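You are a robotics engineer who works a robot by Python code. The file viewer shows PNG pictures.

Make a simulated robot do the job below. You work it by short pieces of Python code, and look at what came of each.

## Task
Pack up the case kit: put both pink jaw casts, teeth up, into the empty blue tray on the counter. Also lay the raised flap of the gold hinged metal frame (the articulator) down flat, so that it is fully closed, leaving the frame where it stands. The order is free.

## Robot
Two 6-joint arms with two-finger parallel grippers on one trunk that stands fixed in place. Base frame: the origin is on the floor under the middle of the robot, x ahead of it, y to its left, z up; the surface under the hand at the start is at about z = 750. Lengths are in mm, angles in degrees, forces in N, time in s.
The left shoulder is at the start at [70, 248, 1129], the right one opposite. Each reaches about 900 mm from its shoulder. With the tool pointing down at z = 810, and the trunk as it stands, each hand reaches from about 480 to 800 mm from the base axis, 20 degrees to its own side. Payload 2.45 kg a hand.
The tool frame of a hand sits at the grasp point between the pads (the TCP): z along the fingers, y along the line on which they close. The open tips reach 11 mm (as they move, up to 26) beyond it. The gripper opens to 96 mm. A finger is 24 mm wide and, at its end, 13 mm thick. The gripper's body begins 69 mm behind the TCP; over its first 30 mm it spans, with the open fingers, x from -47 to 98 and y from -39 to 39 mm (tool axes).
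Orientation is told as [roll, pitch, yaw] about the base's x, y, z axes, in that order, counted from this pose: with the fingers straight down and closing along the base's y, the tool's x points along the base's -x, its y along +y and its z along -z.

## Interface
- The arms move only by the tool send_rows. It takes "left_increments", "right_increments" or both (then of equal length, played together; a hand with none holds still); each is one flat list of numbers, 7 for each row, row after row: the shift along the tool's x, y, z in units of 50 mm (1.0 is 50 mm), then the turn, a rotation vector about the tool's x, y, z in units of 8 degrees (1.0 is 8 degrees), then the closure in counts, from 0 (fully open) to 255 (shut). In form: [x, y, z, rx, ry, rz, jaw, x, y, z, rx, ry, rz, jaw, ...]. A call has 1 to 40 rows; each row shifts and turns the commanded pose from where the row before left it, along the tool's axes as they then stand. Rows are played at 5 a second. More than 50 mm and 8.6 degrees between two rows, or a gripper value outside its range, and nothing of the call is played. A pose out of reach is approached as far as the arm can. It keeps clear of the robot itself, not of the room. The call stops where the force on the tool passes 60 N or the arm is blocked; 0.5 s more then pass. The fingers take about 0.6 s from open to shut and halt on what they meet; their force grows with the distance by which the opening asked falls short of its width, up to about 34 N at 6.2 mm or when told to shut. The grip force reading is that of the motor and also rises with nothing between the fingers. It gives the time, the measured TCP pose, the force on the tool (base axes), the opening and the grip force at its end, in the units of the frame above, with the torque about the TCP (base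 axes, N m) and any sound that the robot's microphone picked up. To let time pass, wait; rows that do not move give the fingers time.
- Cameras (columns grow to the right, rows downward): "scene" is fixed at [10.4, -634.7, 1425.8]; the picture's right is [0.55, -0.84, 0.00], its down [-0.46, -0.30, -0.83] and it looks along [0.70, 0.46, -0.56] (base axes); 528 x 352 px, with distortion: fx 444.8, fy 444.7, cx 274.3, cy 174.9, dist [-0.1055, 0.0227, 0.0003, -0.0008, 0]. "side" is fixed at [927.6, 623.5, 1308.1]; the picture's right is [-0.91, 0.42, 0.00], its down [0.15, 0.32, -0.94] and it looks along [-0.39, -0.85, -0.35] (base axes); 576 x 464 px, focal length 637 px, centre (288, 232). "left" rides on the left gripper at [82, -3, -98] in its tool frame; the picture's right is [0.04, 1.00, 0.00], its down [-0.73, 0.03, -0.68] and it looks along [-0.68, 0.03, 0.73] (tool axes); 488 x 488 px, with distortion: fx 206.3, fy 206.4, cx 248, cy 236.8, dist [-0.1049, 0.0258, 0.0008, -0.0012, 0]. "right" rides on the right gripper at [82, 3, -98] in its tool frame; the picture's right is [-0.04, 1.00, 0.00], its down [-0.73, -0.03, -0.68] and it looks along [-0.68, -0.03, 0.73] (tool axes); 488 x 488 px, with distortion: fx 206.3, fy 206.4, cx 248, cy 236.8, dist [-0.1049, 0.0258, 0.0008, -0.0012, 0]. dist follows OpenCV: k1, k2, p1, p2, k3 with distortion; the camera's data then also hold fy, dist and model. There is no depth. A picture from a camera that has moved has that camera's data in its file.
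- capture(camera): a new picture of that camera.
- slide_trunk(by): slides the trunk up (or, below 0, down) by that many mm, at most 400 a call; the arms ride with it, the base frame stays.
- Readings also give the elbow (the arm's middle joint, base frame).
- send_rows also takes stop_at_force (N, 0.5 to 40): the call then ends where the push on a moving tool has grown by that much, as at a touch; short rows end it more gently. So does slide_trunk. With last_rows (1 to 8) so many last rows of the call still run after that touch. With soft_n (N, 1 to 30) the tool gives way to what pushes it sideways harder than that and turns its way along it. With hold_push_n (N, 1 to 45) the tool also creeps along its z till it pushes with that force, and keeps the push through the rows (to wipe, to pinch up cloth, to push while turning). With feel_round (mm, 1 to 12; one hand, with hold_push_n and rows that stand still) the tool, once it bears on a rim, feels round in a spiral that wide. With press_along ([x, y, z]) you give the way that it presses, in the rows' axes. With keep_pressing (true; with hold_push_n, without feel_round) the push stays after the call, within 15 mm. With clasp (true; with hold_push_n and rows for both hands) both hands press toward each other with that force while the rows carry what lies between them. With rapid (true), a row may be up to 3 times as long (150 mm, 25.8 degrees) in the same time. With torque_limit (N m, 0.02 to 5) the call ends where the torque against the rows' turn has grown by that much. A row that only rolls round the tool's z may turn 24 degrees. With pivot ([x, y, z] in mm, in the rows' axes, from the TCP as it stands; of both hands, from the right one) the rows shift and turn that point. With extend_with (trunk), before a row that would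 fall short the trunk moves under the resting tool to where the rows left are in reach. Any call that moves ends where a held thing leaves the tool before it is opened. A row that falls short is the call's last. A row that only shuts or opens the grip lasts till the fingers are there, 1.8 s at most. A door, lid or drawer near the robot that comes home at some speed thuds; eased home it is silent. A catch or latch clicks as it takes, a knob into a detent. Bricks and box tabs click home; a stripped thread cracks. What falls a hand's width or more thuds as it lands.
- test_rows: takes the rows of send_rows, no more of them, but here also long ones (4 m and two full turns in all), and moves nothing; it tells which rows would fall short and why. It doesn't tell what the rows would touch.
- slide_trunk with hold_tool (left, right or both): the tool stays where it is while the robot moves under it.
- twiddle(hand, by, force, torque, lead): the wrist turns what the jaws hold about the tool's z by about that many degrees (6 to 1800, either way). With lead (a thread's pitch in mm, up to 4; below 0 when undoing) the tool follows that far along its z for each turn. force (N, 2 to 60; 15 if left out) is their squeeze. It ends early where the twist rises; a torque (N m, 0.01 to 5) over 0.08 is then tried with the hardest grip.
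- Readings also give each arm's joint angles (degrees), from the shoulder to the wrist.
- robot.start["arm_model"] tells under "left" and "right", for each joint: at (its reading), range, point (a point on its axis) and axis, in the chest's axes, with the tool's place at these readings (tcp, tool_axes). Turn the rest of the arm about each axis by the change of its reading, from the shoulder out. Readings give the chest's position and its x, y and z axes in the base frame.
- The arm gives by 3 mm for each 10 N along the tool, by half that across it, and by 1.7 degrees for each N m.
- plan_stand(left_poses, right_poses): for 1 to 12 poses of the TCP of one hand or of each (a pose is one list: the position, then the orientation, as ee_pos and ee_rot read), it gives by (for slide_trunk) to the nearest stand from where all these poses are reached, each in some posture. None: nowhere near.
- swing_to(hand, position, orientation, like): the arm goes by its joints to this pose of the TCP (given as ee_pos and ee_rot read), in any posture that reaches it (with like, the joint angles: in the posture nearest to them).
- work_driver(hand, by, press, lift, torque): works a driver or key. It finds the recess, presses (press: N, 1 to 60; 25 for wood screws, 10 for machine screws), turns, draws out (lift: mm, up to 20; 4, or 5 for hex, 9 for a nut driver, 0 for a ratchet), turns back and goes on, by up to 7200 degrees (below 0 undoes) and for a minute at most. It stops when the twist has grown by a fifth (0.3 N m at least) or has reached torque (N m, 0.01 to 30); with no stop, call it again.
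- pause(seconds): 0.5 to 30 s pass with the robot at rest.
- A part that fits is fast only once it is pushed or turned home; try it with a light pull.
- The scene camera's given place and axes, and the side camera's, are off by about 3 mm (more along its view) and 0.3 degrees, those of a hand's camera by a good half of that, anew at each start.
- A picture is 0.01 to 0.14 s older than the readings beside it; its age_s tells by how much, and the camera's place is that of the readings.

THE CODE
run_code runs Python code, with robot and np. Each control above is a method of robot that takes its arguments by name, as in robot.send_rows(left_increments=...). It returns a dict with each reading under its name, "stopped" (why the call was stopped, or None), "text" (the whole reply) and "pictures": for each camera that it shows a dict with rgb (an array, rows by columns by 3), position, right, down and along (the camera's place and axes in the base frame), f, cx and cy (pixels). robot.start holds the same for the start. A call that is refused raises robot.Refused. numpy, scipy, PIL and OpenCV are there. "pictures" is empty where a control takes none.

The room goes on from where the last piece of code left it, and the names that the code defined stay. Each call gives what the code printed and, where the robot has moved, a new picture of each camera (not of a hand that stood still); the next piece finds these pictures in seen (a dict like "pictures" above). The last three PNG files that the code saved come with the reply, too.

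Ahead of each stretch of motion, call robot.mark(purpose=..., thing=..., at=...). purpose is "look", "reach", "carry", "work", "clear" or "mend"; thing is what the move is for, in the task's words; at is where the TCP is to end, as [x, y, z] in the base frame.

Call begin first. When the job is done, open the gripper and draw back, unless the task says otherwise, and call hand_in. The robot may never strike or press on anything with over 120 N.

Request:
begin()

```text
The code runs in /workdir/runs/start0.
time: 0.0
left_ee_pos: [681.1, 248.8, 1008.5]
left_ee_rot: [0.1, -0.1, 0.1]
left_ft_force: [-0.1, 0.1, 0.0]
left_wrist_torque: [0.02, -0.02, -0.01]
left_finger_gap: 96.0
left_grip_force: 0.2
left_joint angles: [128.2, 0.0, 0.0, 66.1, -0.1, -61.8, 0.1]
left_elbow: [385.5, 247.7, 1334.6]
right_ee_pos: [660.7, -97.4, 1010.0]
right_ee_rot: [0.0, 0.0, -0.1]
right_ft_force: [0.1, -0.2, -0.6]
right_wrist_torque: [0.02, 0.0, -0.02]
right_finger_gap: 96.0
right_grip_force: 0.1
right_joint angles: [129.6, -16.5, 0.0, 66.0, 11.7, -62.7, 7.5]
right_elbow: [366.3, -142.3, 1334.6]
trunk travel left (down, up): [-613.0, 227.0]
chest position: [5.3, 0.9, 1128.1]
chest axes: [[1.0, 0.0, -0.0048], [0.0, 1.0, -0.0006], [0.0048, 0.0006, 1.0]]
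at 0 s; pictures: scene, right, left, side
```

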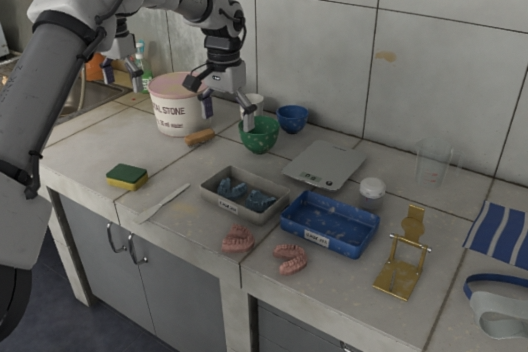

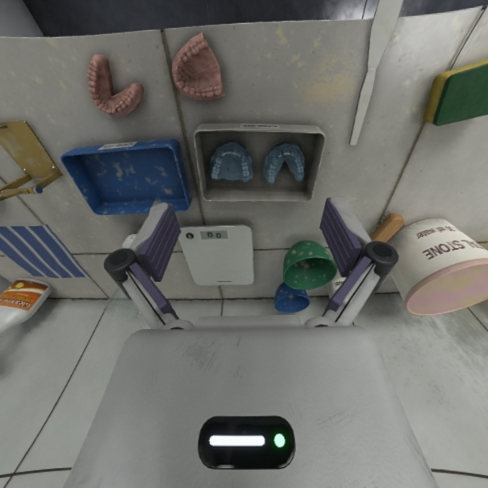

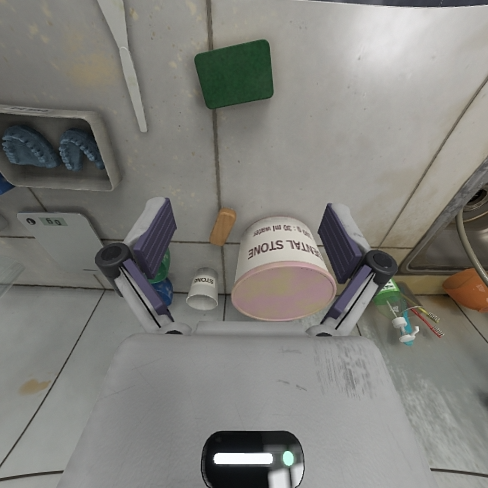

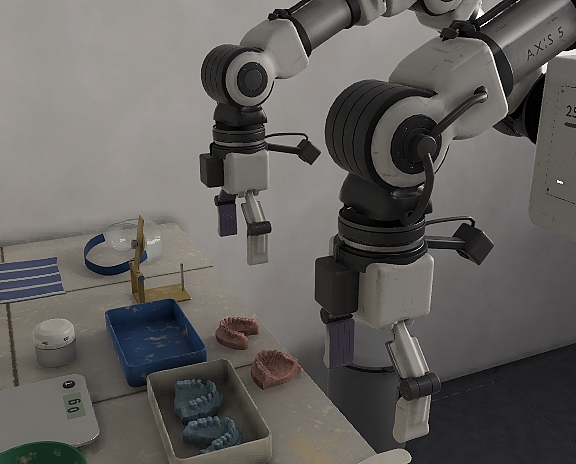

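```python
import cv2, json
from PIL import Image
st=robot.start
print(st.keys())
P=st['pictures']
for k,v in P.items():
    print(k,{a:(b if a!='rgb' else b.shape) for a,b in v.items()})
def crop(pic,box,s,name):
    im=Image.fromarray(pic['rgb']).crop(box)
    im=im.resize((im.width*s,im.height*s),Image.BICUBIC); im.save(name)
crop(P['scene'],(200,170,460,320),5,'a.png')
crop(P['side'],(80,195,320,405),5,'b.png')
crop(P['right'],(0,15,250,235),5,'c.png')
print(st['arm_model'])
```

```text
dict_keys(['stopped', 'text', 'time', 'left_ee_pos', 'left_ee_rot', 'left_ft_force', 'left_wrist_torque', 'left_finger_gap', 'left_grip_force', 'left_joint angles', 'left_elbow', 'right_ee_pos', 'right_ee_rot', 'right_ft_force', 'right_wrist_torque', 'right_finger_gap', 'right_grip_force', 'right_joint angles', 'right_elbow', 'trunk travel left (down, up)', 'chest position', 'chest axes', 'pictures', 'arm_model'])
scene {'position': array([  10.4, -634.7, 1425.8]), 'right': array([ 0.5482, -0.8363,  0.    ]), 'down': array([-0.4643, -0.3043, -0.8318]), 'along': array([ 0.6956,  0.456 , -0.5551]), 'f': 444.8, 'cx': 274.3, 'cy': 174.9, 'fy': 444.7, 'dist': array([-0.1055,  0.0227,  0.0003, -0.0008,  0.    ]), 'model': 'radial', 'age_s': 0.103, 'rgb': (352, 528, 3)}
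right {'position': array([ 579.4,  -94.2, 1109.1]), 'right': array([0.0383, 0.9993, 0.    ]), 'down': array([ 0.7345, -0.0282,  0.678 ]), 'along': array([ 0.6776, -0.026 , -0.735 ]), 'f': 206.3, 'cx': 248.0, 'cy': 236.8, 'fy': 206.4, 'dist': array([-0.1049,  0.0258,  0.0008, -0.0012,  0.    ]), 'model': 'radial', 'age_s': 0.04, 'rgb': (488, 488, 3)}
left {'position': array([ 598.5,  245.9, 1107.9]), 'right': array([-3.950e-02,  9.992e-01, -3.000e-04]), 'down': array([0.7319, 0.0291, 0.6808]), 'along': array([ 0.6803,  0.0267, -0.7325]), 'f': 206.3, 'cx': 248.0, 'cy': 236.8, 'fy': 206.4, 'dist': array([-0.1049,  0.0258,  0.0008, -0.0012,  0.    ]), 'model': 'radial', 'age_s': 0.023, 'rgb': (488, 488, 3)}
side {'position': array([ 927.6,  623.5, 1308.1]), 'right': array([-0.907 ,  0.4212,  0.    ]), 'down': array([ 0.1484,  0.3195, -0.9359]), 'along': array([-0.3942, -0.8488, -0.3523]), 'f': 637.4, 'cx': 288.0, 'cy': 232.0, 'age_s': 0.084, 'rgb': (464, 576, 3)}
{'left': {'at': [128.24, -0.01, 0.0, 66.06, -0.09, -61.83, 0.12], 'range': [[-66.0, 170.0], [-23.0, 147.0], [0.0, 0.0], [2.0, 144.0], [-164.0, 164.0], [-115.0, 115.0], [-172.0, 172.0]], 'point': [[64.5, 175.2, 0.7], [64.5, 247.5, 0.7], [152.8, 247.5, 70.9], [377.9, 247.3, 210.5], [480.5, 247.3, 191.9], [668.1, 247.4, 94.0], [668.7, 247.5, 39.0]], 'axis': [[0.0, -1.0, -0.0006], [-0.6227, -0.0005, 0.7825], [0.0, 0.0, 0.0], [0.0002, 1.0, 0.0007], [-0.8866, -0.0002, 0.4625], [-0.0009, -1.0, -0.0022], [-0.0109, -0.0021, 0.9999]], 'slides': [False, False, False, False, False, False, False], 'tcp': [670.4, 247.8, -112.6], 'tool_axes': [[-0.9999, -0.0012, -0.0109], [-0.0012, 1.0, 0.0021], [0.0109, 0.0021, -0.9999]]}, 'right': {'at': [129.55, -16.47, 0.0, 65.98, 11.67, -62.68, 7.49], 'range': [[-66.0, 170.0], [-23.0, 147.0],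 [0.0, 0.0], [2.0, 144.0], [-164.0, 164.0], [-115.0, 115.0], [-172.0, 172.0]], 'point': [[64.5, -176.6, 0.5], [64.5, -248.9, 0.4], [147.6, -217.0, 69.7], [361.1, -142.5, 207.5], [462.0, -122.9, 189.6], [649.3, -98.5, 94.1], [649.7, -98.4, 39.1]], 'axis': [[0.0, -1.0, -0.0006], [0.6405, 0.0005, -0.7679], [0.0, 0.0, 0.0], [-0.2178, 0.9591, -0.181], [0.8848, 0.1157, -0.4513], [0.13, -0.9915, 0.0005], [0.0086, 0.0006, -1.0]], 'slides': [False, False, False, False, False, False, False], 'tcp': [651.1, -98.3, -112.5], 'tool_axes': [[-1.0, 0.0004, -0.0086], [0.0004, 1.0, 0.0006], [0.0086, 0.0006, -1.0]]}}
at 0 s; pictures: a.png, b.png, c.png
```

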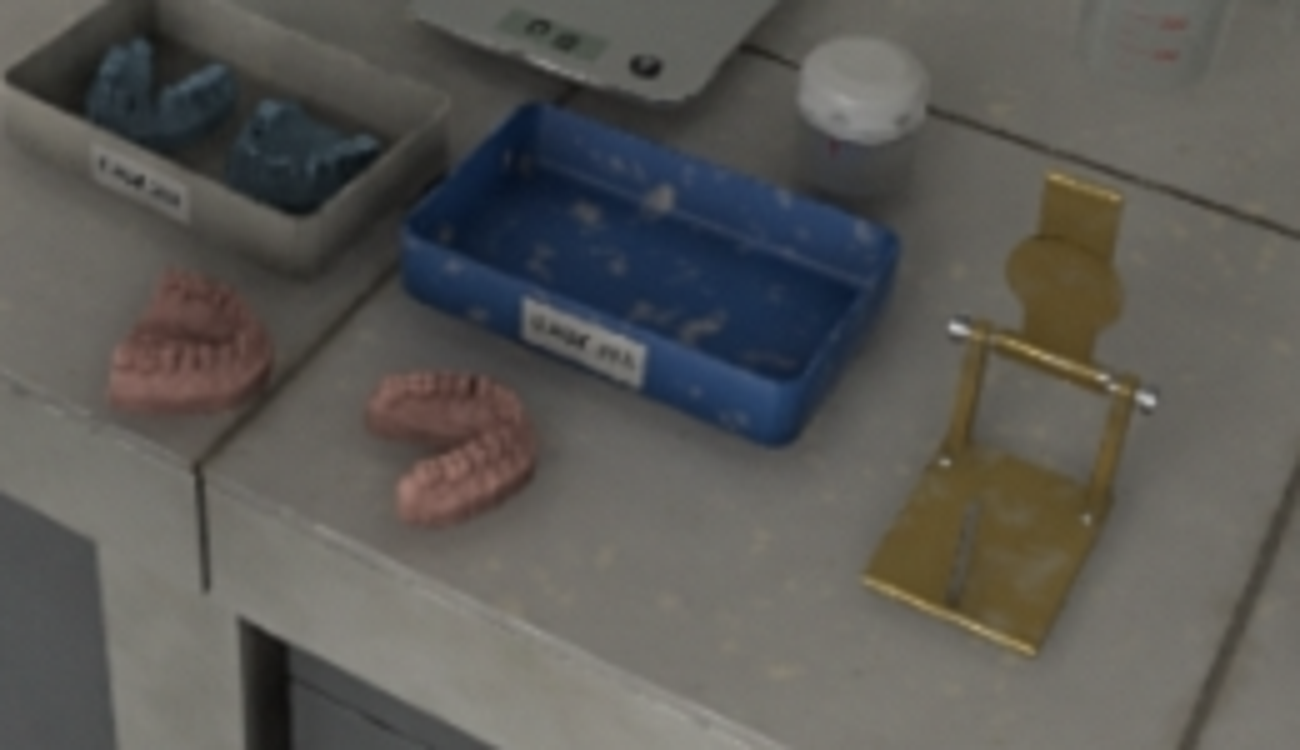

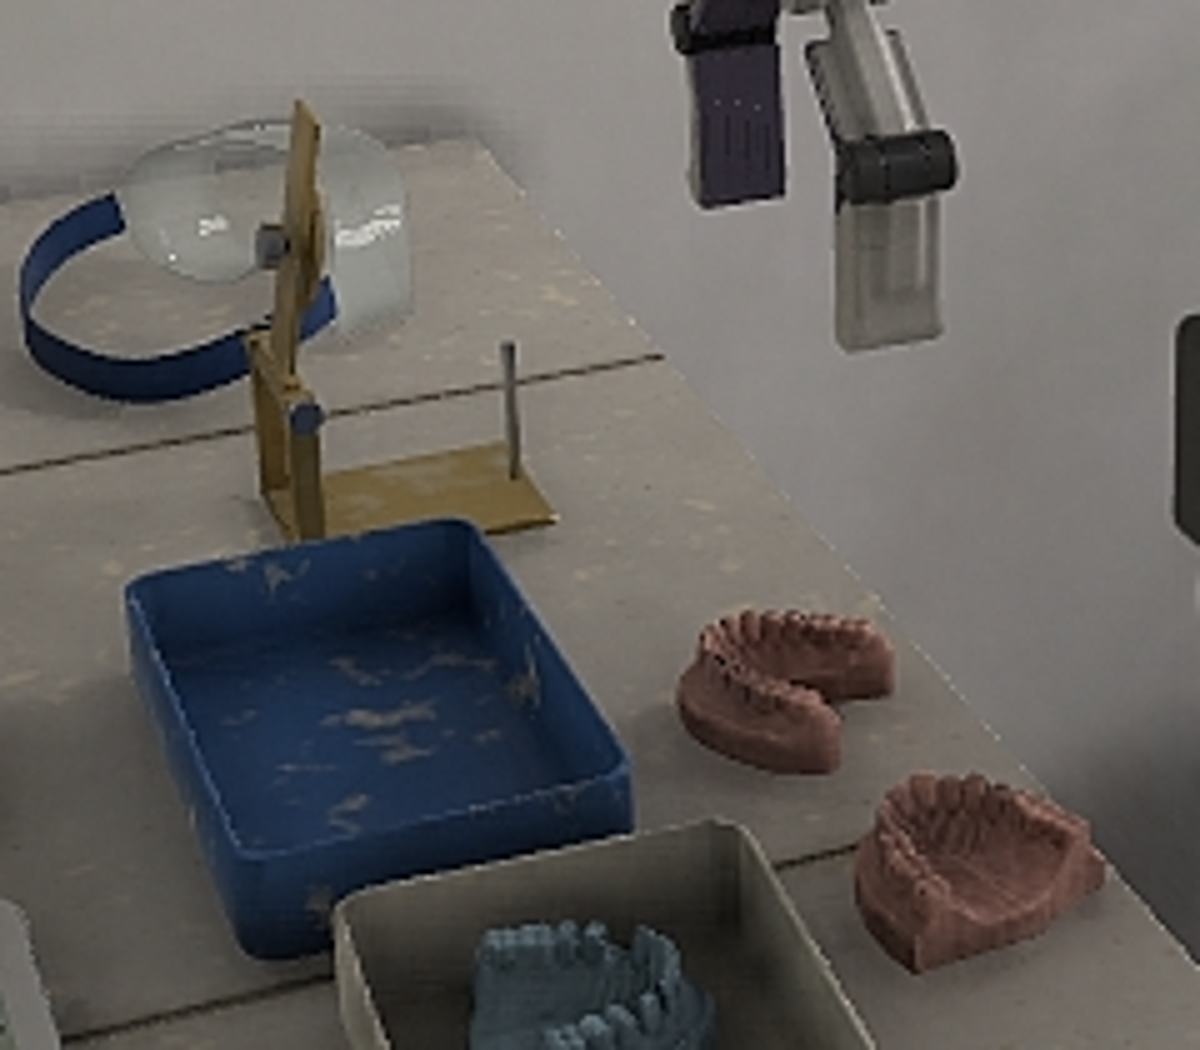

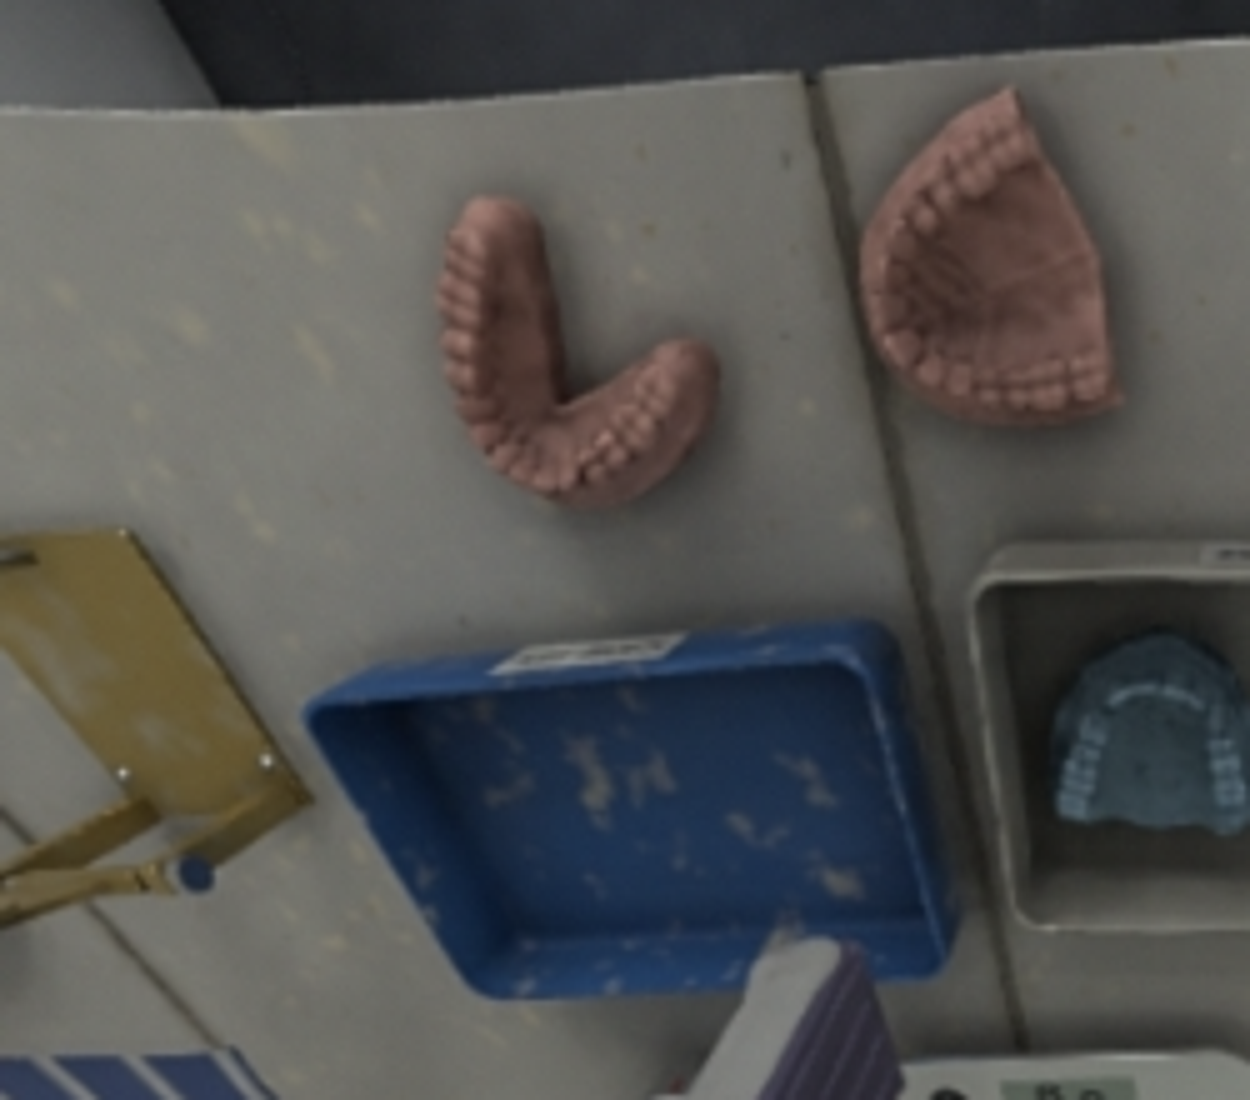

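```python
from scipy.spatial.transform import Rotation as Rot
np.set_printoptions(precision=1,suppress=True,linewidth=150)
def KD(p):
    K=np.array([[p['f'],0,p['cx']],[0,p.get('fy',p['f']),p['cy']],[0,0,1.]])
    D=np.array(p.get('dist',np.zeros(5)),float)
    return K,D
def Rc(p): return np.array([p['right'],p['down'],p['along']],float)
def ray(p,uv):
    K,D=KD(p)
    n=cv2.undistortPointsIter(np.array([[uv]],float),K,D,None,None,(3,100,1e-9))[0,0]
    d=Rc(p).T@np.array([n[0],n[1],1]); return np.array(p['position'],float),d/np.linalg.norm(d)
def onz(p,uv,z):
    o,d=ray(p,uv); return o+d*(z-o[2])/d[2]
def proj(p,X):
    X=np.atleast_2d(np.array(X,float)); K,D=KD(p)
    c=(X-p['position'])@Rc(p).T
    return cv2.projectPoints(c,np.zeros(3),np.zeros(3),K,D)[0][:,0]
def tri(*obs):
    A=np.zeros((3,3));b=np.zeros(3);rs=[]
    for p,uv in obs:
        o,d=ray(p,uv);M=np.eye(3)-np.outer(d,d);A+=M;b+=M@o;rs.append((o,M))
    X=np.linalg.solve(A,b)
    return X,np.array([np.linalg.norm(M@(X-o)) for o,M in rs])
def cp(box,s): return lambda X,Y:(box[0]+(X+.5)/s-.5,box[1]+(Y+.5)/s-.5)
A=lambda X,Y:(P['scene'],cp((200,170),5)(X,Y))
B=lambda X,Y:(P['side'],cp((80,195),5)(X,Y))
C=lambda X,Y:(P['right'],cp((0,15),5)(X,Y))
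print('frame front-left corner',tri(A(865,580),B(556,518),C(125,531)))
print('frame front-right corner',tri(A(1035,652),B(503,442)))
print('hinge left end',tri(A(955,326),B(305,417),C(197,875)))
print('pin top',tri(A(972,507),B(508,343)))
print('pin base',tri(A(953,603),B(516,477),C(33,556)))
print('flap top L',tri(A(1050,175),B(318,125)))
print('flap top R',tri(A(1123,198),B(300,100)))
print('upper cast corners',tri(A(112,405),B(1104,880),C(1012,88)),tri(B(918,972),C(1122,402)))
print('tray rim FL',tri(A(405,232),B(625,765),C(853,662)))
print('tray rim FR',tri(A(785,385),B(465,520),C(310,715)))
print('tray rim BR',tri(A(898,235),B(128,585),C(485,995)))
print('tray rim BL',tri(A(530,103),B(245,857),C(940,972)))
def ortho(p,x0,x1,y0,y1,z,s,name,grid=20):
    xs=np.arange(x1,x0,-1/s);ys=np.arange(y1,y0,-1/s)
    XX,YY=np.meshgrid(xs,ys,indexing='ij')
    uv=proj(p,np.c_[XX.ravel(),YY.ravel(),np.full(XX.size,z)]).reshape(XX.shape+(2,)).astype(np.float32)
    im=cv2.remap(p['rgb'],uv[...,0],uv[...,1],cv2.INTER_CUBIC)
    im=np.clip(im*1.4,0,255).astype(np.uint8)
    ov=im.copy()
    for x in range(int(np.ceil(x0/grid)*grid),int(x1),grid):
        r=int((x1-x)*s);cv2.line(ov,(0,r),(im.shape[1],r),(255,255,0),1);cv2.putText(im,str(x),(2,r-2),0,.45,(255,255,255),1);cv2.putText(ov,str(x),(2,r-2),0,.45,(255,255,255),1)
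    for y in range(int(np.ceil(y0/grid)*grid),int(y1),grid):
        c=int((y1-y)*s);cv2.line(ov,(c,0),(c,im.shape[0]),(255,255,0),1);cv2.putText(im,str(y),(c+2,12),0,.45,(255,255,255),1);cv2.putText(ov,str(y),(c+2,12),0,.45,(255,255,255),1)
    im=cv2.addWeighted(im,.7,ov,.3,0)
    Image.fromarray(im).save(name);return im
ortho(P['right'],460,620,-330,-90,765,5,'a.png')
ortho(P['right'],560,780,-480,-140,785,4,'b.png')
ortho(P['scene'],460,780,-560,-90,750,3,'c.png')
```

```text
frame front-left corner (array([ 630.2, -465.7,  751.9]), array([1.4, 0.3, 1.7]))
frame front-right corner (array([ 629.7, -537.2,  753. ]), array([1., 1.]))
hinge left end (array([ 723.4, -458.1,  815.7]), array([2.3, 0.7, 1.6]))
pin top (array([ 633.4, -500.9,  811. ]), array([2.3, 2.3]))
pin base (array([ 635.6, -500.8,  754.5]), array([1.5, 0.4, 1.3]))
flap top L (array([ 704.1, -486.5,  917.5]), array([0.7, 0.7]))
flap top R (array([ 704.3, -514.9,  918.3]), array([0.6, 0.6]))
upper cast corners (array([ 545.9, -150.2,  750.8]), array([2.7, 0.9, 2.2])) (array([ 619.8, -130.9,  749.7]), array([1.3, 1.3]))
tray rim FL (array([ 679.6, -216.5,  789. ]), array([3.3, 1.2, 2.2]))
tray rim FR (array([ 680.4, -404. ,  789.6]), array([3.1, 0.1, 3.1]))
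tray rim BR (array([ 798.8, -405.4,  788.7]), array([1.6, 0.9, 1.1]))
tray rim BL (array([ 797.2, -214.6,  789.1]), array([3.3, 1.7, 2.4]))
at 0 s; pictures: a.png, b.png, c.png
```

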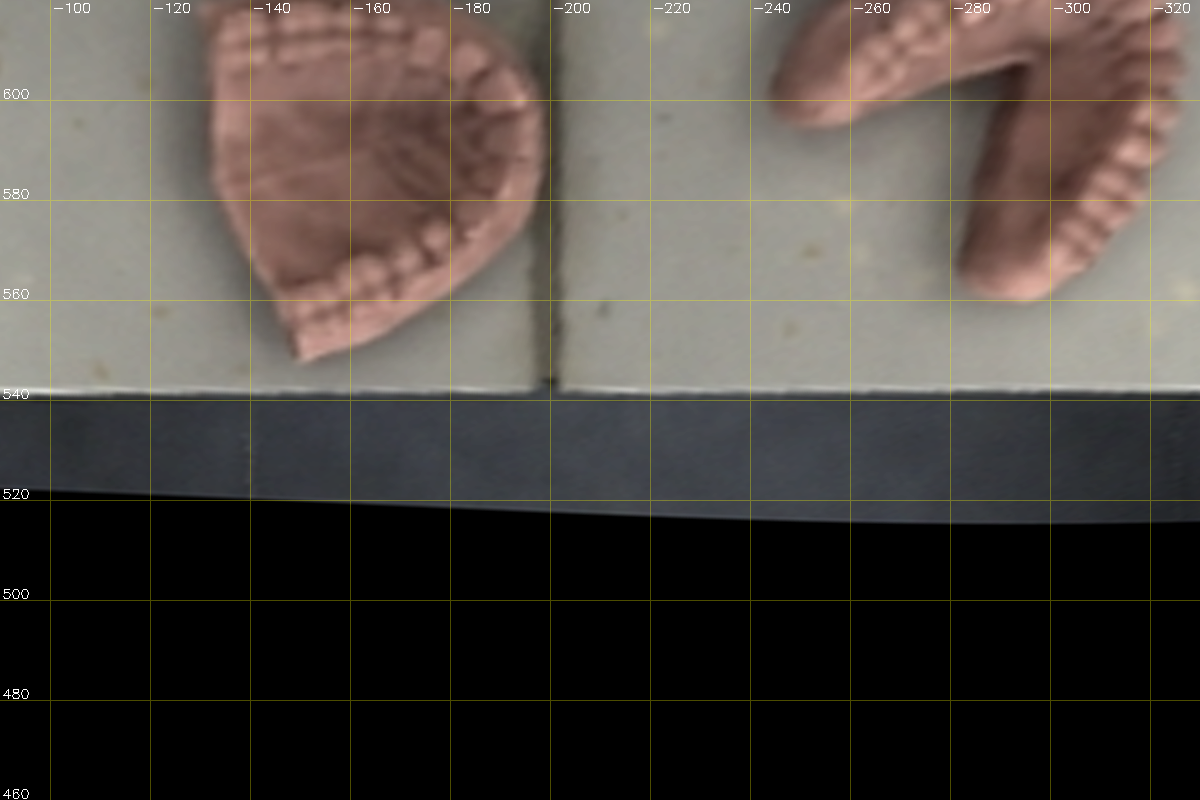

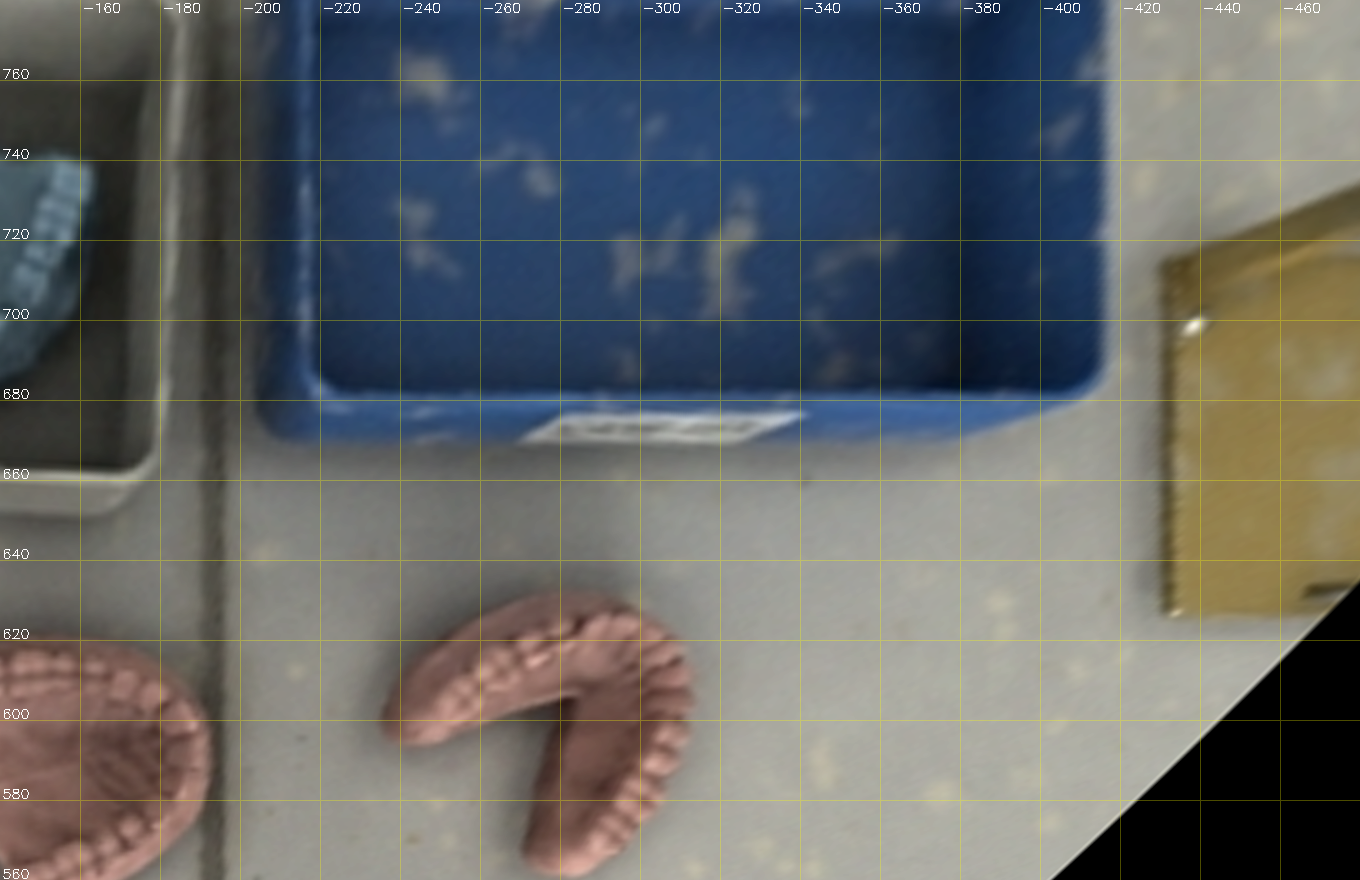

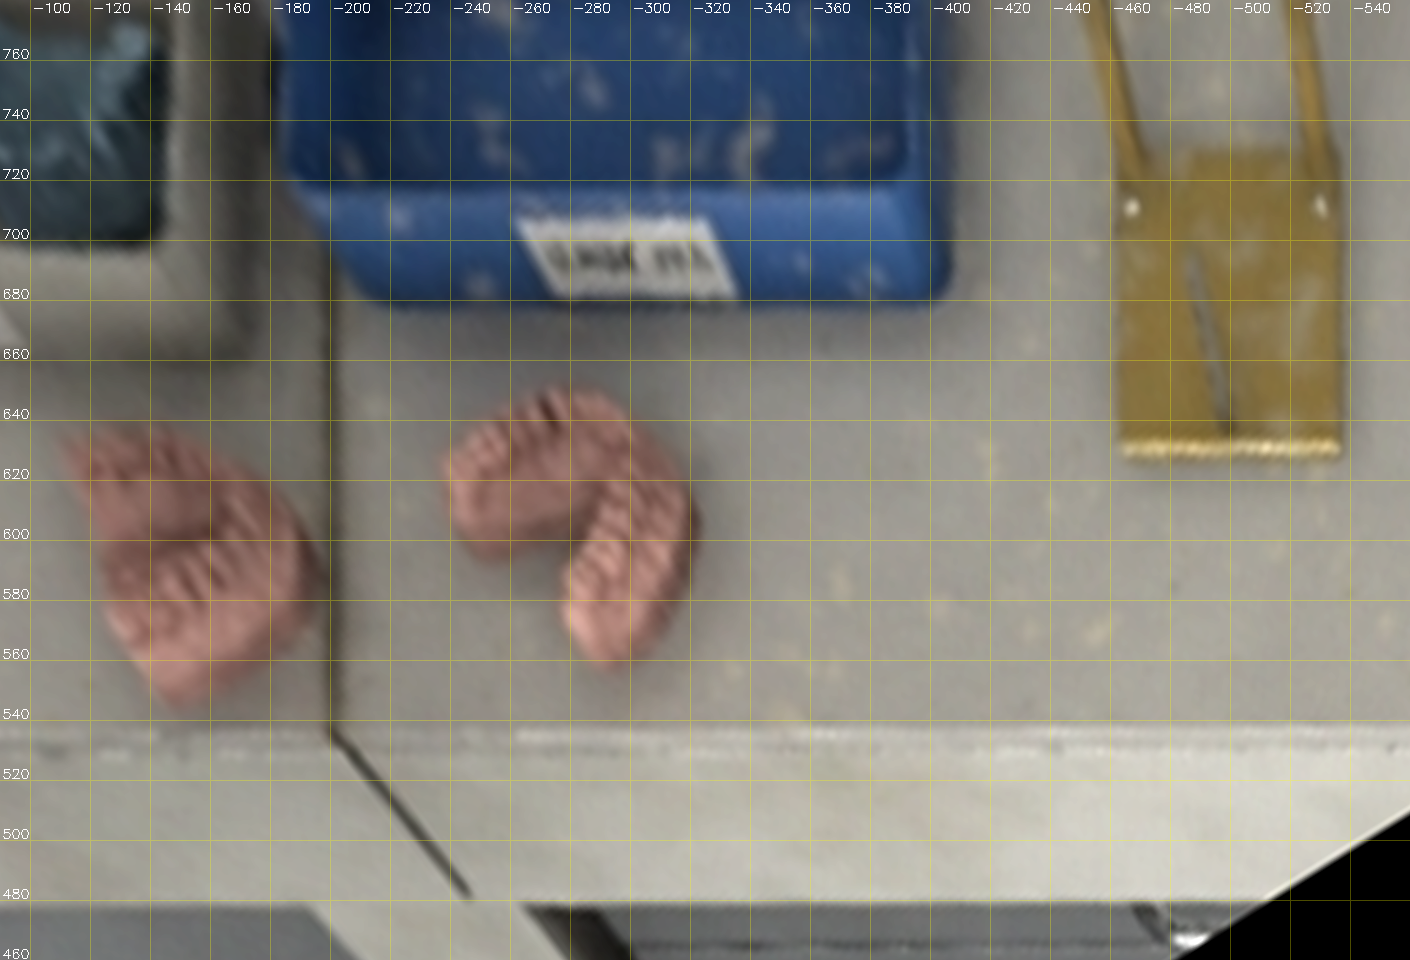

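```python
def avg(cam,n=6):
    ps=[robot.capture(camera=cam)['pictures'][cam] for i in range(n)]
    p=dict(ps[0]);p['rgb']=np.mean([q['rgb'].astype(float) for q in ps],0).round().astype(np.uint8);return p
P0={c:avg(c) for c in ['scene','side','right','left']}
ortho(P0['right'],530,650,-340,-115,765,6,'a.png',10)
def crop(pic,box,s,name,g=1.5):
    im=Image.fromarray(np.clip(pic['rgb']*g,0,255).astype(np.uint8)).crop(box)
    im=im.resize((im.width*s,im.height*s),Image.BICUBIC); im.save(name); return im
crop(P0['side'],(205,305,315,400),11,'b.png')
crop(P0['scene'],(212,215,322,285),12,'c.png')
```

```text
at 0 s; pictures: a.png, b.png, c.png
```

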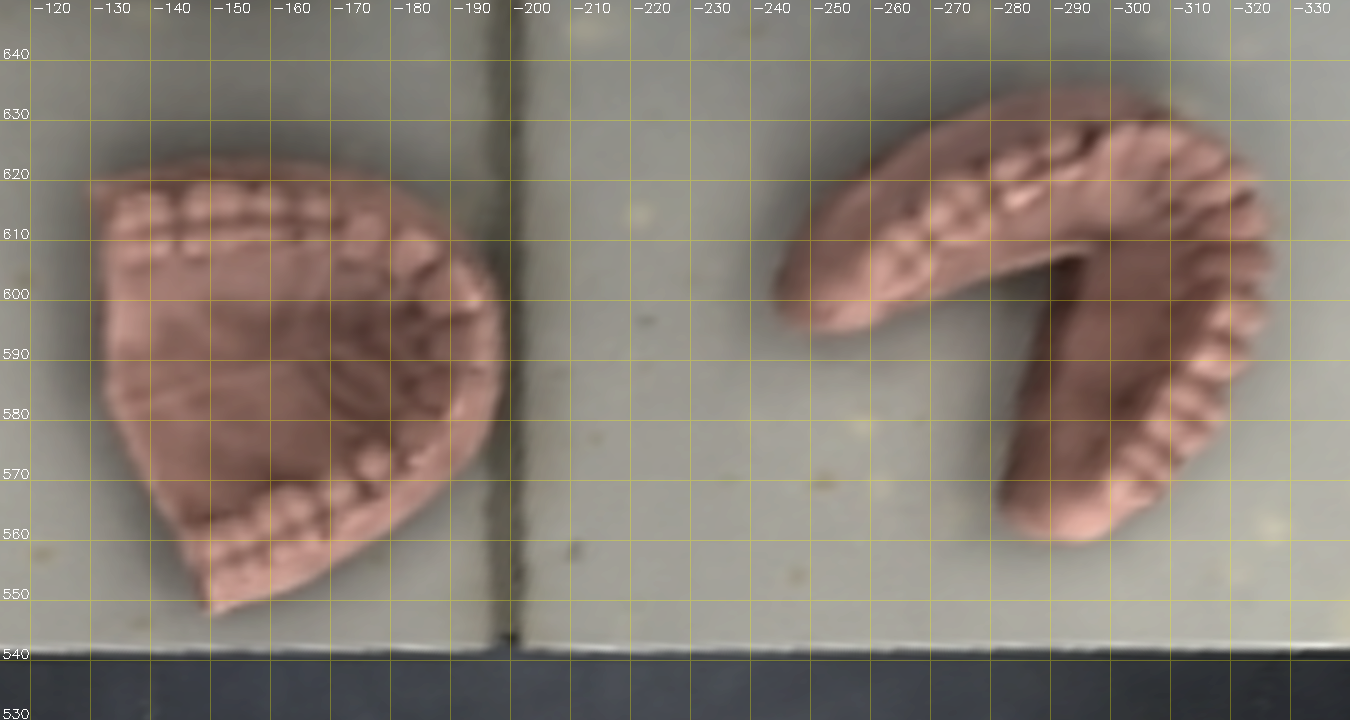

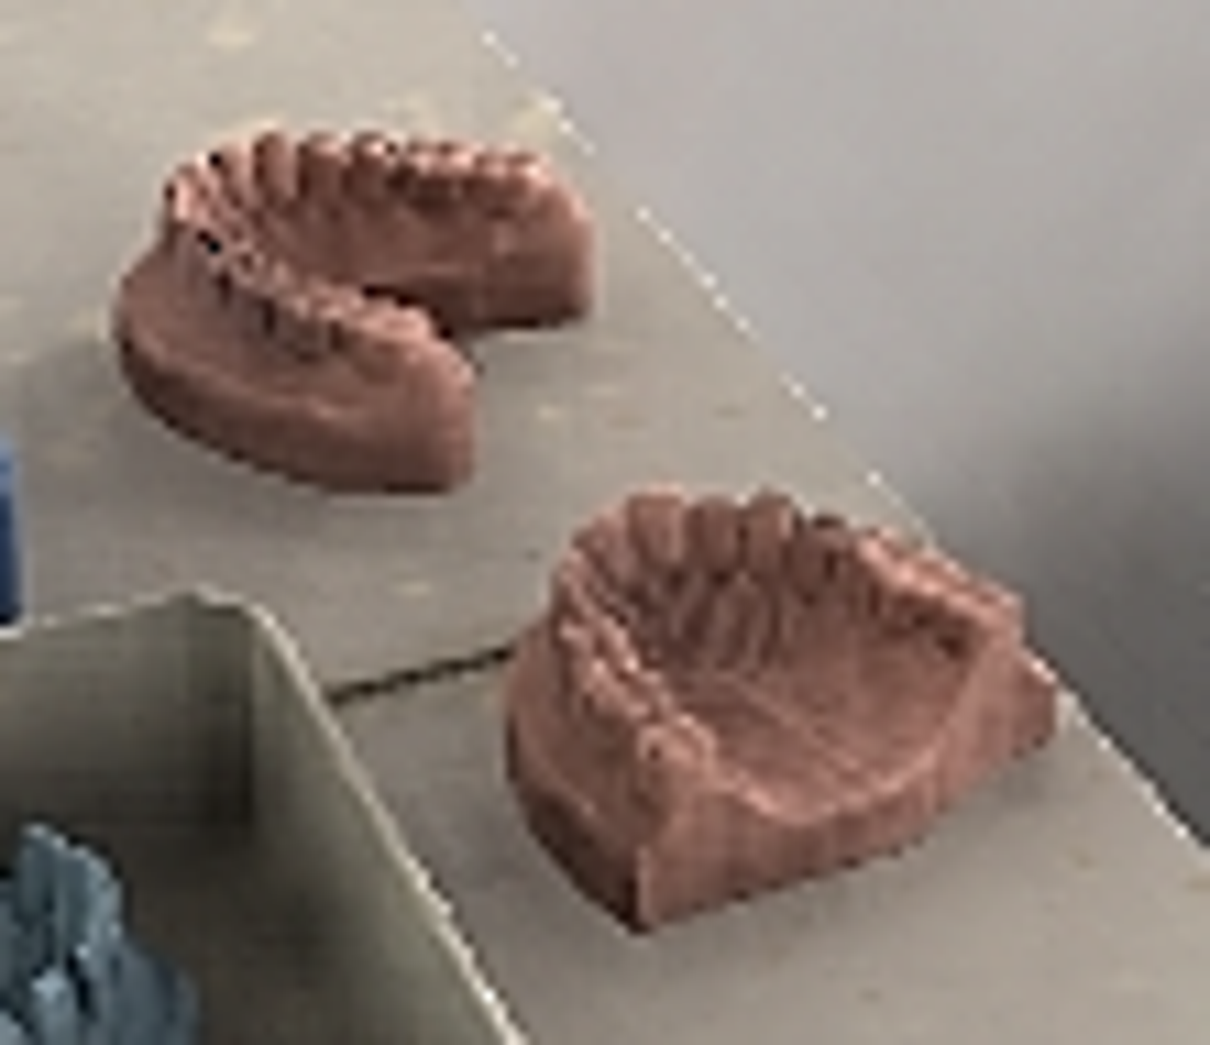

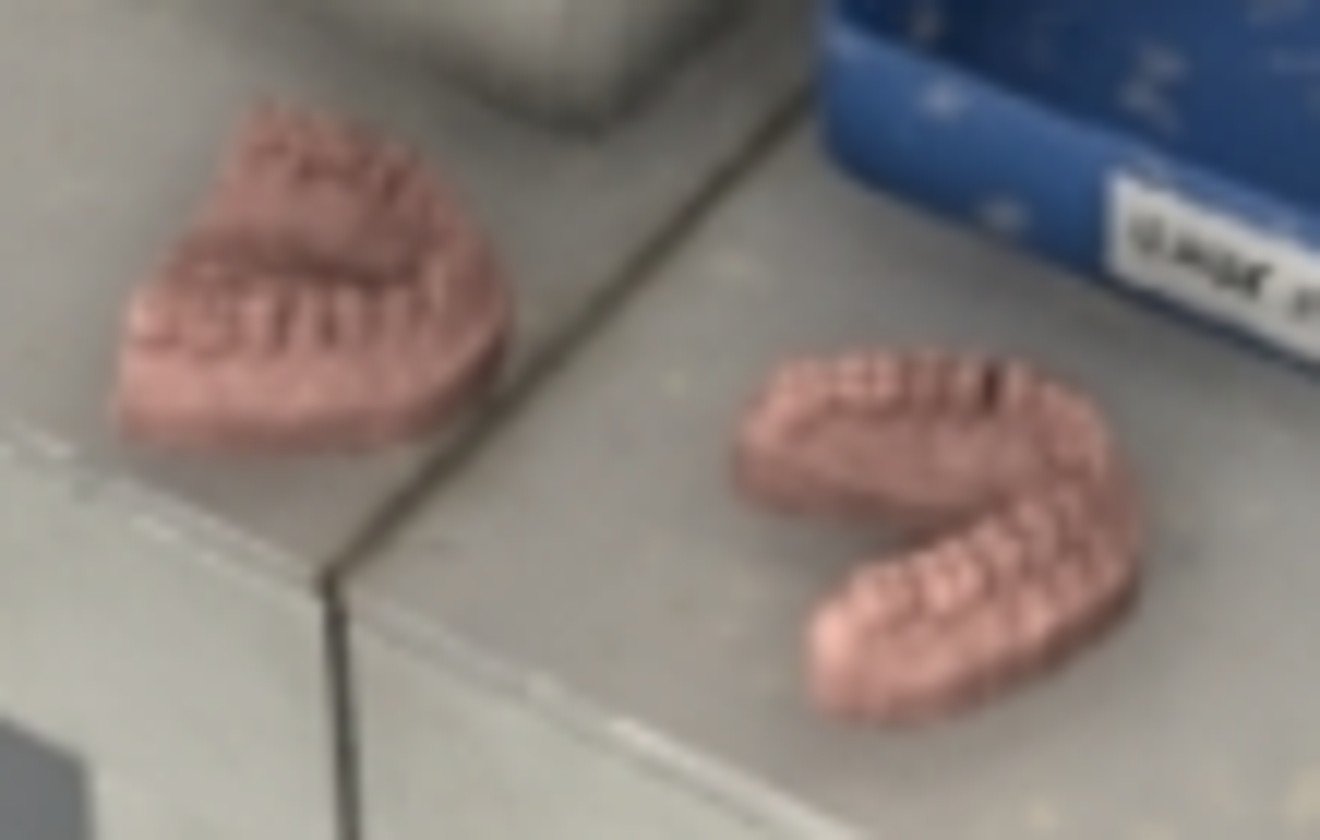

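```python
o2=lambda c,r:(650-r/6,-115-c/6)
UP=np.array([o2(*q) for q in [(88,180),(150,162),(240,156),(330,160),(400,180),(460,228),(497,285),(503,350),(492,420),(462,472),(400,528),(330,568),(270,597),(208,614),(170,525),(130,455),(106,395),(104,300)]])
LO=np.array([(599,-244),(612,-250),(624,-263),(632,-279),(636,-296),(632,-308),(622,-317),(608,-322),(595,-321),(580,-316),(567,-307),(560,-297),(560,-288),(566,-283),(607,-295),(594,-254)],float)
def R2(a): a=np.radians(a);return np.array([[np.cos(a),-np.sin(a)],[np.sin(a),np.cos(a)]])
def dens(Pn,st=1.5):
    out=[]
    for a,b in zip(Pn,np.roll(Pn,-1,0)):
        n=max(1,int(np.linalg.norm(b-a)/st));out+=list(a+(b-a)*np.arange(n)[:,None]/n)
    return np.array(out)
def fingers(g,t=16): return [np.array([(-12,s*g/2),(12,s*g/2),(12,s*(g/2+t)),(-12,s*(g/2+t))]) for s in (1,-1)]
for yaw in range(-60,-25,4):
    q=(LO)@R2(yaw)
    print(yaw,round(np.ptp(q[:,1]),1),q[q[:,1].argmax()],q[q[:,1].argmin()])
def cen(Pn):
    m=cv2.moments(Pn.astype(np.float32));return np.array([m['m10'],m['m01']])/m['m00']
print(cen(UP),cen(LO))
gU=np.array([592,-165.3]);gL=np.array([595,-283.5]);yL=-42
def layout(pU,aU,pL,aL,name=None):
    U=(UP-gU)@R2(aU).T+pU; L=(LO-gL)@R2(aL-yL).T+pL
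    FU=[f@R2(aU).T+pU for f in fingers(76)];FL=[f@R2(aL).T+pL for f in fingers(82)]
    wall=lambda Q:min((Q[:,0]-681).min(),(797-Q[:,0]).min(),(-216-Q[:,1]).min(),(Q[:,1]+404).min())
    from scipy.spatial.distance import cdist
    d=lambda a,b:cdist(dens(a),dens(b)).min()
    r=[wall(U),wall(np.vstack(FU)),wall(L),wall(np.vstack(FL)),d(U,L),min(d(U,f) for f in FL)]
    if name:
        im=np.full((600,900,3),255,np.uint8);T=lambda Q:np.c_[(-200-Q[:,1])*4,(815-Q[:,0])*4].astype(np.int32)
        cv2.polylines(im,[T(np.array([(681,-216),(797,-216),(797,-404),(681,-404)]))],True,(0,0,255),2)
        for Q in (U,L):cv2.fillPoly(im,[T(Q)],(220,130,130))
        for Q in FU+FL:cv2.polylines(im,[T(Q)],True,(0,0,0),1)
        Image.fromarray(im).save(name)
    return np.array(r)
print(layout(np.array([735,-271]),-40,np.array([735,-351]),-50,'a.png'))
from scipy.optimize import minimize
for aU,aL in [(0,-42),(-30,-42),(-42,-42),(-42,-60),(-60,-60),(-75,-90),(-45,-90),(20,-42),(-90,-90),(-42,-20)]:
    r=minimize(lambda v:-layout(v[:2],aU,v[2:],aL).min(),[739,-268,739,-352],method='Nelder-Mead',options=dict(initial_simplex=np.array([739,-268,739,-352])+np.vstack([np.zeros(4),4*np.eye(4)])))
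    print(aU,aL,r.x,layout(r.x[:2],aU,r.x[2:],aL))
for ps in ([[738,-270,776,0,0,-40]],[[735,-352,776,0,0,-45]],[[745,-501,925,0,-15,0]],[[592,-165,774,0,0,0],[738,-270,776,0,0,-40],[735,-352,776,0,0,-45],[745,-501,925,0,-15,0],[640,-501,840,0,-15,0]]):
    print(robot.plan_stand(right_poses=ps)['text'])
```

```text
-60 72.4 [539.8 408.9] [537.2 336.5]
-56 72.1 [567.  370.3] [559.4 298.2]
-52 72.0 [591.4 329.8] [591.  257.8]
-48 71.8 [613.  287.7] [607.5 215.9]
-44 72.3 [613.9 245.3] [621.1 173. ]
-40 72.6 [629.5 201.9] [631.7 129.3]
-36 72.6 [642.1 157.5] [639.2  84.9]
-32 72.9 [651.5 112.3] [659.3  39.4]
-28 73.3 [657.7  66.6] [660.5  -6.7]
[ 590.3 -163.2] [ 603.2 -290.8]
[14.5  5.9 13.1  2.6 10.4 17.6]
0 -42 [ 729.8 -275.2  745.5 -349.1] [ 4.5  5.2 10.5  4.5  6.5 16.7]
-30 -42 [ 724.8 -275.1  743.6 -347.3] [ 9.6  6.3 12.4  6.3  8.  18.7]
-42 -42 [ 732.9 -271.   743.1 -346.8] [13.7  6.9 12.9  6.9  6.9 14.4]
-42 -60 [ 739. -268.  739. -352.] [10.7  3.8 11.4  2.6 17.9 29.3]
-60 -60 [ 739. -268.  739. -352.] [ 5.8  5.2 11.4  2.6 18.7 28.7]
-75 -90 [ 739. -268.  739. -352.] [ 5.1  2.7  8.1  1.  32.6 48.8]
-45 -90 [ 739. -268.  739. -352.] [ 9.6  5.3  8.1  1.  31.7 48.7]
20 -42 [ 738.  -274.8  746.  -349.7] [10.   3.9 10.   3.9  3.9 10.5]
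-90 -90 [ 739. -268.  739. -352.] [ 7.7  4.   8.1  1.  30.3 43.8]
-42 -20 [ 742.9 -266.4  733.  -343.5] [ 9.1  2.2 20.5  2.8  7.3  0.8]
by: None
by: None
by: None
by: None
at 0 s; pictures: scene, side, a.png
```

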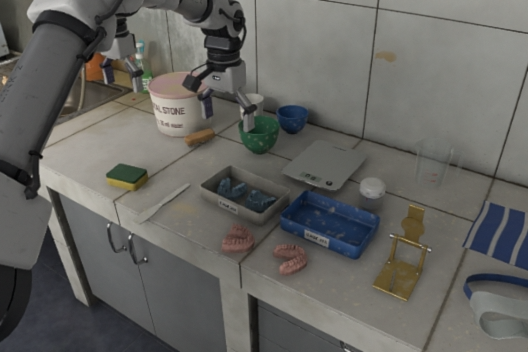

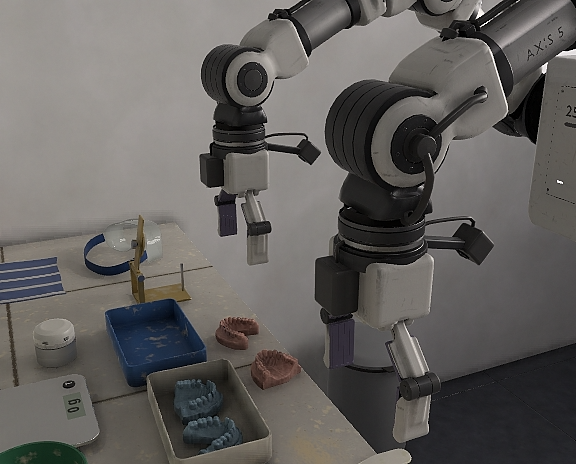

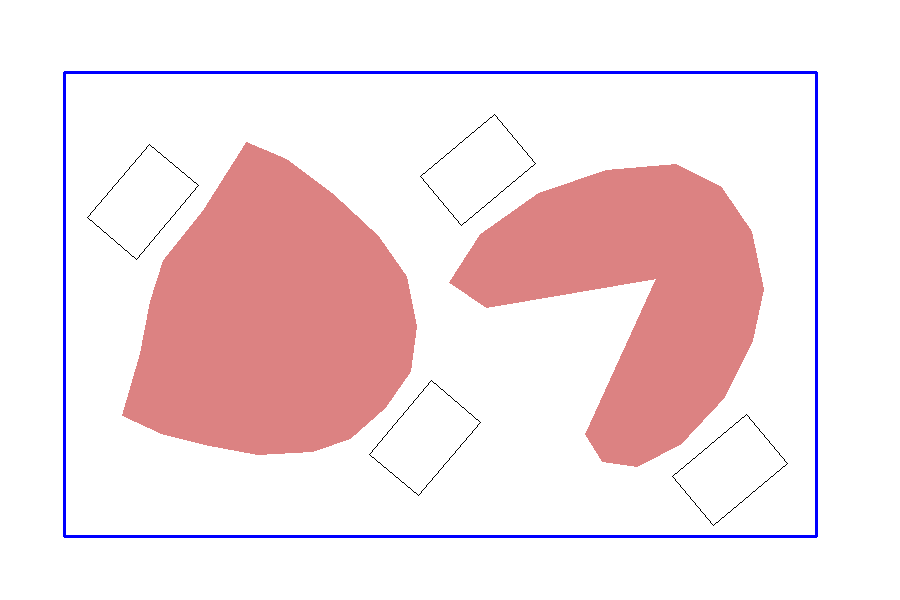

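```python
R0=np.diag([-1.,1,-1])
def RM(rpy): return Rot.from_euler('xyz',rpy,degrees=True).as_matrix()@R0
def RPY(R): return Rot.from_matrix(R@R0.T).as_euler('xyz',degrees=True)
S=st
def cur(): return np.array(S['right_ee_pos'],float),RM(S['right_ee_rot'])
def rows_of(poses,start=None):
    p,R=start or cur();out=[]
    for q,Q,j in poses:
        out+=list(R.T@(np.array(q)-p)/50)+list(np.degrees(Rot.from_matrix(R.T@Q).as_rotvec())/8)+[float(j)]
        p,R=np.array(q,float),Q
    return [float(v) for v in out]
def test(ps):
    r=robot.test_rows(right_increments=rows_of([(np.array(q[:3],float),RM(q[3:]),0) for q in ps]));return r['text']
for q in ([592,-165,774,0,0,0],[595,-283,774,0,0,-42],[733,-271,776,0,0,-42],[743,-347,776,0,0,-42],[745,-501,925,0,-15,0],[640,-501,840,0,-15,0]):
    print(q,test([q]))
am=st['arm_model']['right']
def fk(q,chest=None,allp=False):
    T=np.eye(4);pts=[]
    for i in range(7):
        a=np.array(am['axis'][i]);p=np.array(am['point'][i]);pts.append(T[:3,:3]@p+T[:3,3])
        if i==2: continue
        R=Rot.from_rotvec(a/np.linalg.norm(a)*np.radians(q[i]-am['at'][i])).as_matrix()
        M=np.eye(4);M[:3,:3]=R;M[:3,3]=p-R@p;T=T@M
    cpos=np.array(chest if chest is not None else S['chest position']);CA=np.array(S['chest axes']).T
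    pos=CA@(T[:3,:3]@np.array(am['tcp'])+T[:3,3])+cpos;R=CA@T[:3,:3]@np.array(am['tool_axes']).T
    if allp: return pos,R,np.array(pts)@CA.T+cpos
    return pos,R
print(fk(st['right_joint angles'],allp=True))
for e in (2,5,10,15,20,30):
    q=list(am['at']);q[3]=e;pts=fk(q,allp=True)[2];print(e,np.linalg.norm(pts[5]-pts[1]))
```

```text
[592, -165, 774, 0, 0, 0] every row is in reach
[595, -283, 774, 0, 0, -42] every row is in reach
[733, -271, 776, 0, 0, -42] every row is in reach
[743, -347, 776, 0, 0, -42] right hand would fall short: row 1 (row 1: the arm is stretched; short by 9.0 mm and 1.0 degrees; the last pose is in reach with the trunk moved by -50.0 mm; with extend_with the robot looks for a place from which the rows are in reach)
[745, -501, 925, 0, -15, 0] every row is in reach
[640, -501, 840, 0, -15, 0] every row is in reach
(array([ 655.7,  -97.2, 1012.9]), array([[-1.,  0.,  0.],
       [ 0.,  1.,  0.],
       [-0.,  0., -1.]]), array([[  69.8, -175.7, 1128.4],
       [  69.8, -248. , 1128.3],
       [ 153.2, -216. , 1197.3],
       [ 367.2, -141.3, 1334.2],
       [ 468. , -121.7, 1315.8],
       [ 654.9,  -97.3, 1219.5],
       [ 655. ,  -97.2, 1164.5]]))
2 688.0596241200694
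5 689.1372452658463
10 689.8926458877639
15 689.3461946657466
20 687.4989588429642
30 679.9191044525043
at 0 s; pictures: scene, side
```

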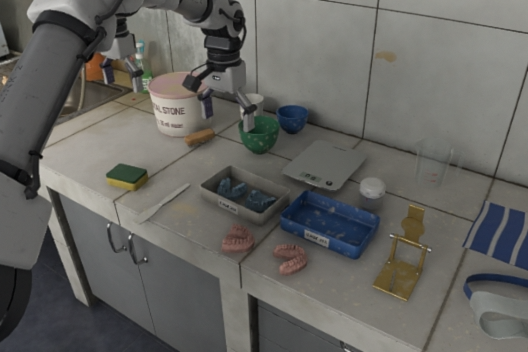

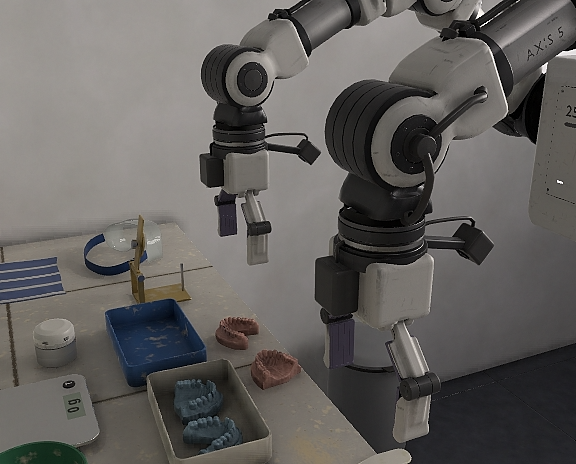

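```python
bk=tri((P['left'],(284,292)),(P['scene'],(178,84)),(P['right'],(455,287)));print('bucket lid centre',bk)
near=onz(P['left'],(284,263),bk[0][2]);print('bucket lid near edge',near)
from scipy.interpolate import PchipInterpolator
def path(wps,v=36,w=7.,acc=12.,vend=0,j0=None):
    """smooth rows through waypoints [x,y,z,roll,pitch,yaw,jaw]"""
    p,R=cur()
    W=np.array([list(p)+list(RPY(R))+[JAW if j0 is None else j0]]+[list(q) for q in wps],float)
    d=np.maximum(np.linalg.norm(np.diff(W[:,:3],axis=0),axis=1),1e-3)
    u=np.r_[0,np.cumsum(d)];f=PchipInterpolator(u,W);uu=np.linspace(0,u[-1],600);Q=f(uu)
    ds=np.maximum(np.linalg.norm(np.diff(Q[:,:3],axis=0),axis=1),np.linalg.norm(np.diff(Q[:,3:6],axis=0),axis=1)*v/w)
    s=np.r_[0,np.cumsum(ds)];sm=(s[1:]+s[:-1])/2
    vv=np.minimum(v,np.minimum(np.sqrt(2*acc*sm),np.sqrt(vend**2+2*acc*(s[-1]-sm))))
    t=np.r_[0,np.cumsum(ds/vv)];n=int(np.ceil(t[-1]))
    Q=f(np.interp(np.linspace(0,t[-1],n+1)[1:],t,uu))
    return [(q[:3],RM(q[3:6]),float(np.clip(q[6],0,255))) for q in Q]
JAW=0
def show(r):
    print({k:r.get(k) for k in ['stopped','time','right_ee_pos','right_ee_rot','right_ft_force','right_wrist_torque','right_finger_gap','right_grip_force','right_joint angles','chest position']})
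    for l in r['text'].split('\n'):
        if not l.startswith(('left_','right_','time','chest','trunk')):print('  >',l)
def go(poses,start=None,**kw):
    global S,JAW
    r=robot.send_rows(right_increments=rows_of(poses,start),**kw);S=r;JAW=poses[-1][2];show(r);return r
assert near[0]>790
robot.mark(purpose='reach',thing='pink jaw cast (upper)',at=[592,-165,774])
S=robot.slide_trunk(by=-90);show(S)
go(path([[592,-165,826,0,0,0,0]]))
```

```text
bucket lid centre (array([935.7, 327.8, 895.7]), array([0.3, 3.8, 3.5]))
bucket lid near edge [850.5 313.5 895.7]
{'stopped': None, 'time': 1.7, 'right_ee_pos': [660.5, -98.4, 920.7], 'right_ee_rot': [-0.1, 0.0, -0.1], 'right_ft_force': [-0.4, -0.1, 0.7], 'right_wrist_torque': [-0.01, 0.02, -0.01], 'right_finger_gap': 96.0, 'right_grip_force': 0.0, 'right_joint angles': [129.6, -16.5, 0.0, 66.0, 11.6, -62.7, 7.5], 'chest position': [3.5, 0.1, 1039.3]}
{'stopped': None, 'time': 4.3, 'right_ee_pos': [590.6, -163.1, 825.6], 'right_ee_rot': [-0.1, 0.0, -0.1], 'right_ft_force': [-0.8, 0.1, 0.1], 'right_wrist_torque': [0.01, 0.0, 0.01], 'right_finger_gap': 96.0, 'right_grip_force': 0.0, 'right_joint angles': [131.2, -12.5, 0.0, 92.3, 13.0, -38.7, -0.7], 'chest position': [3.8, -0.1, 1039.3]}
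  > right joints allow a turn about the tool's z of: [170.0, -170.0]
at 4 s; pictures: scene, right, left, side
```

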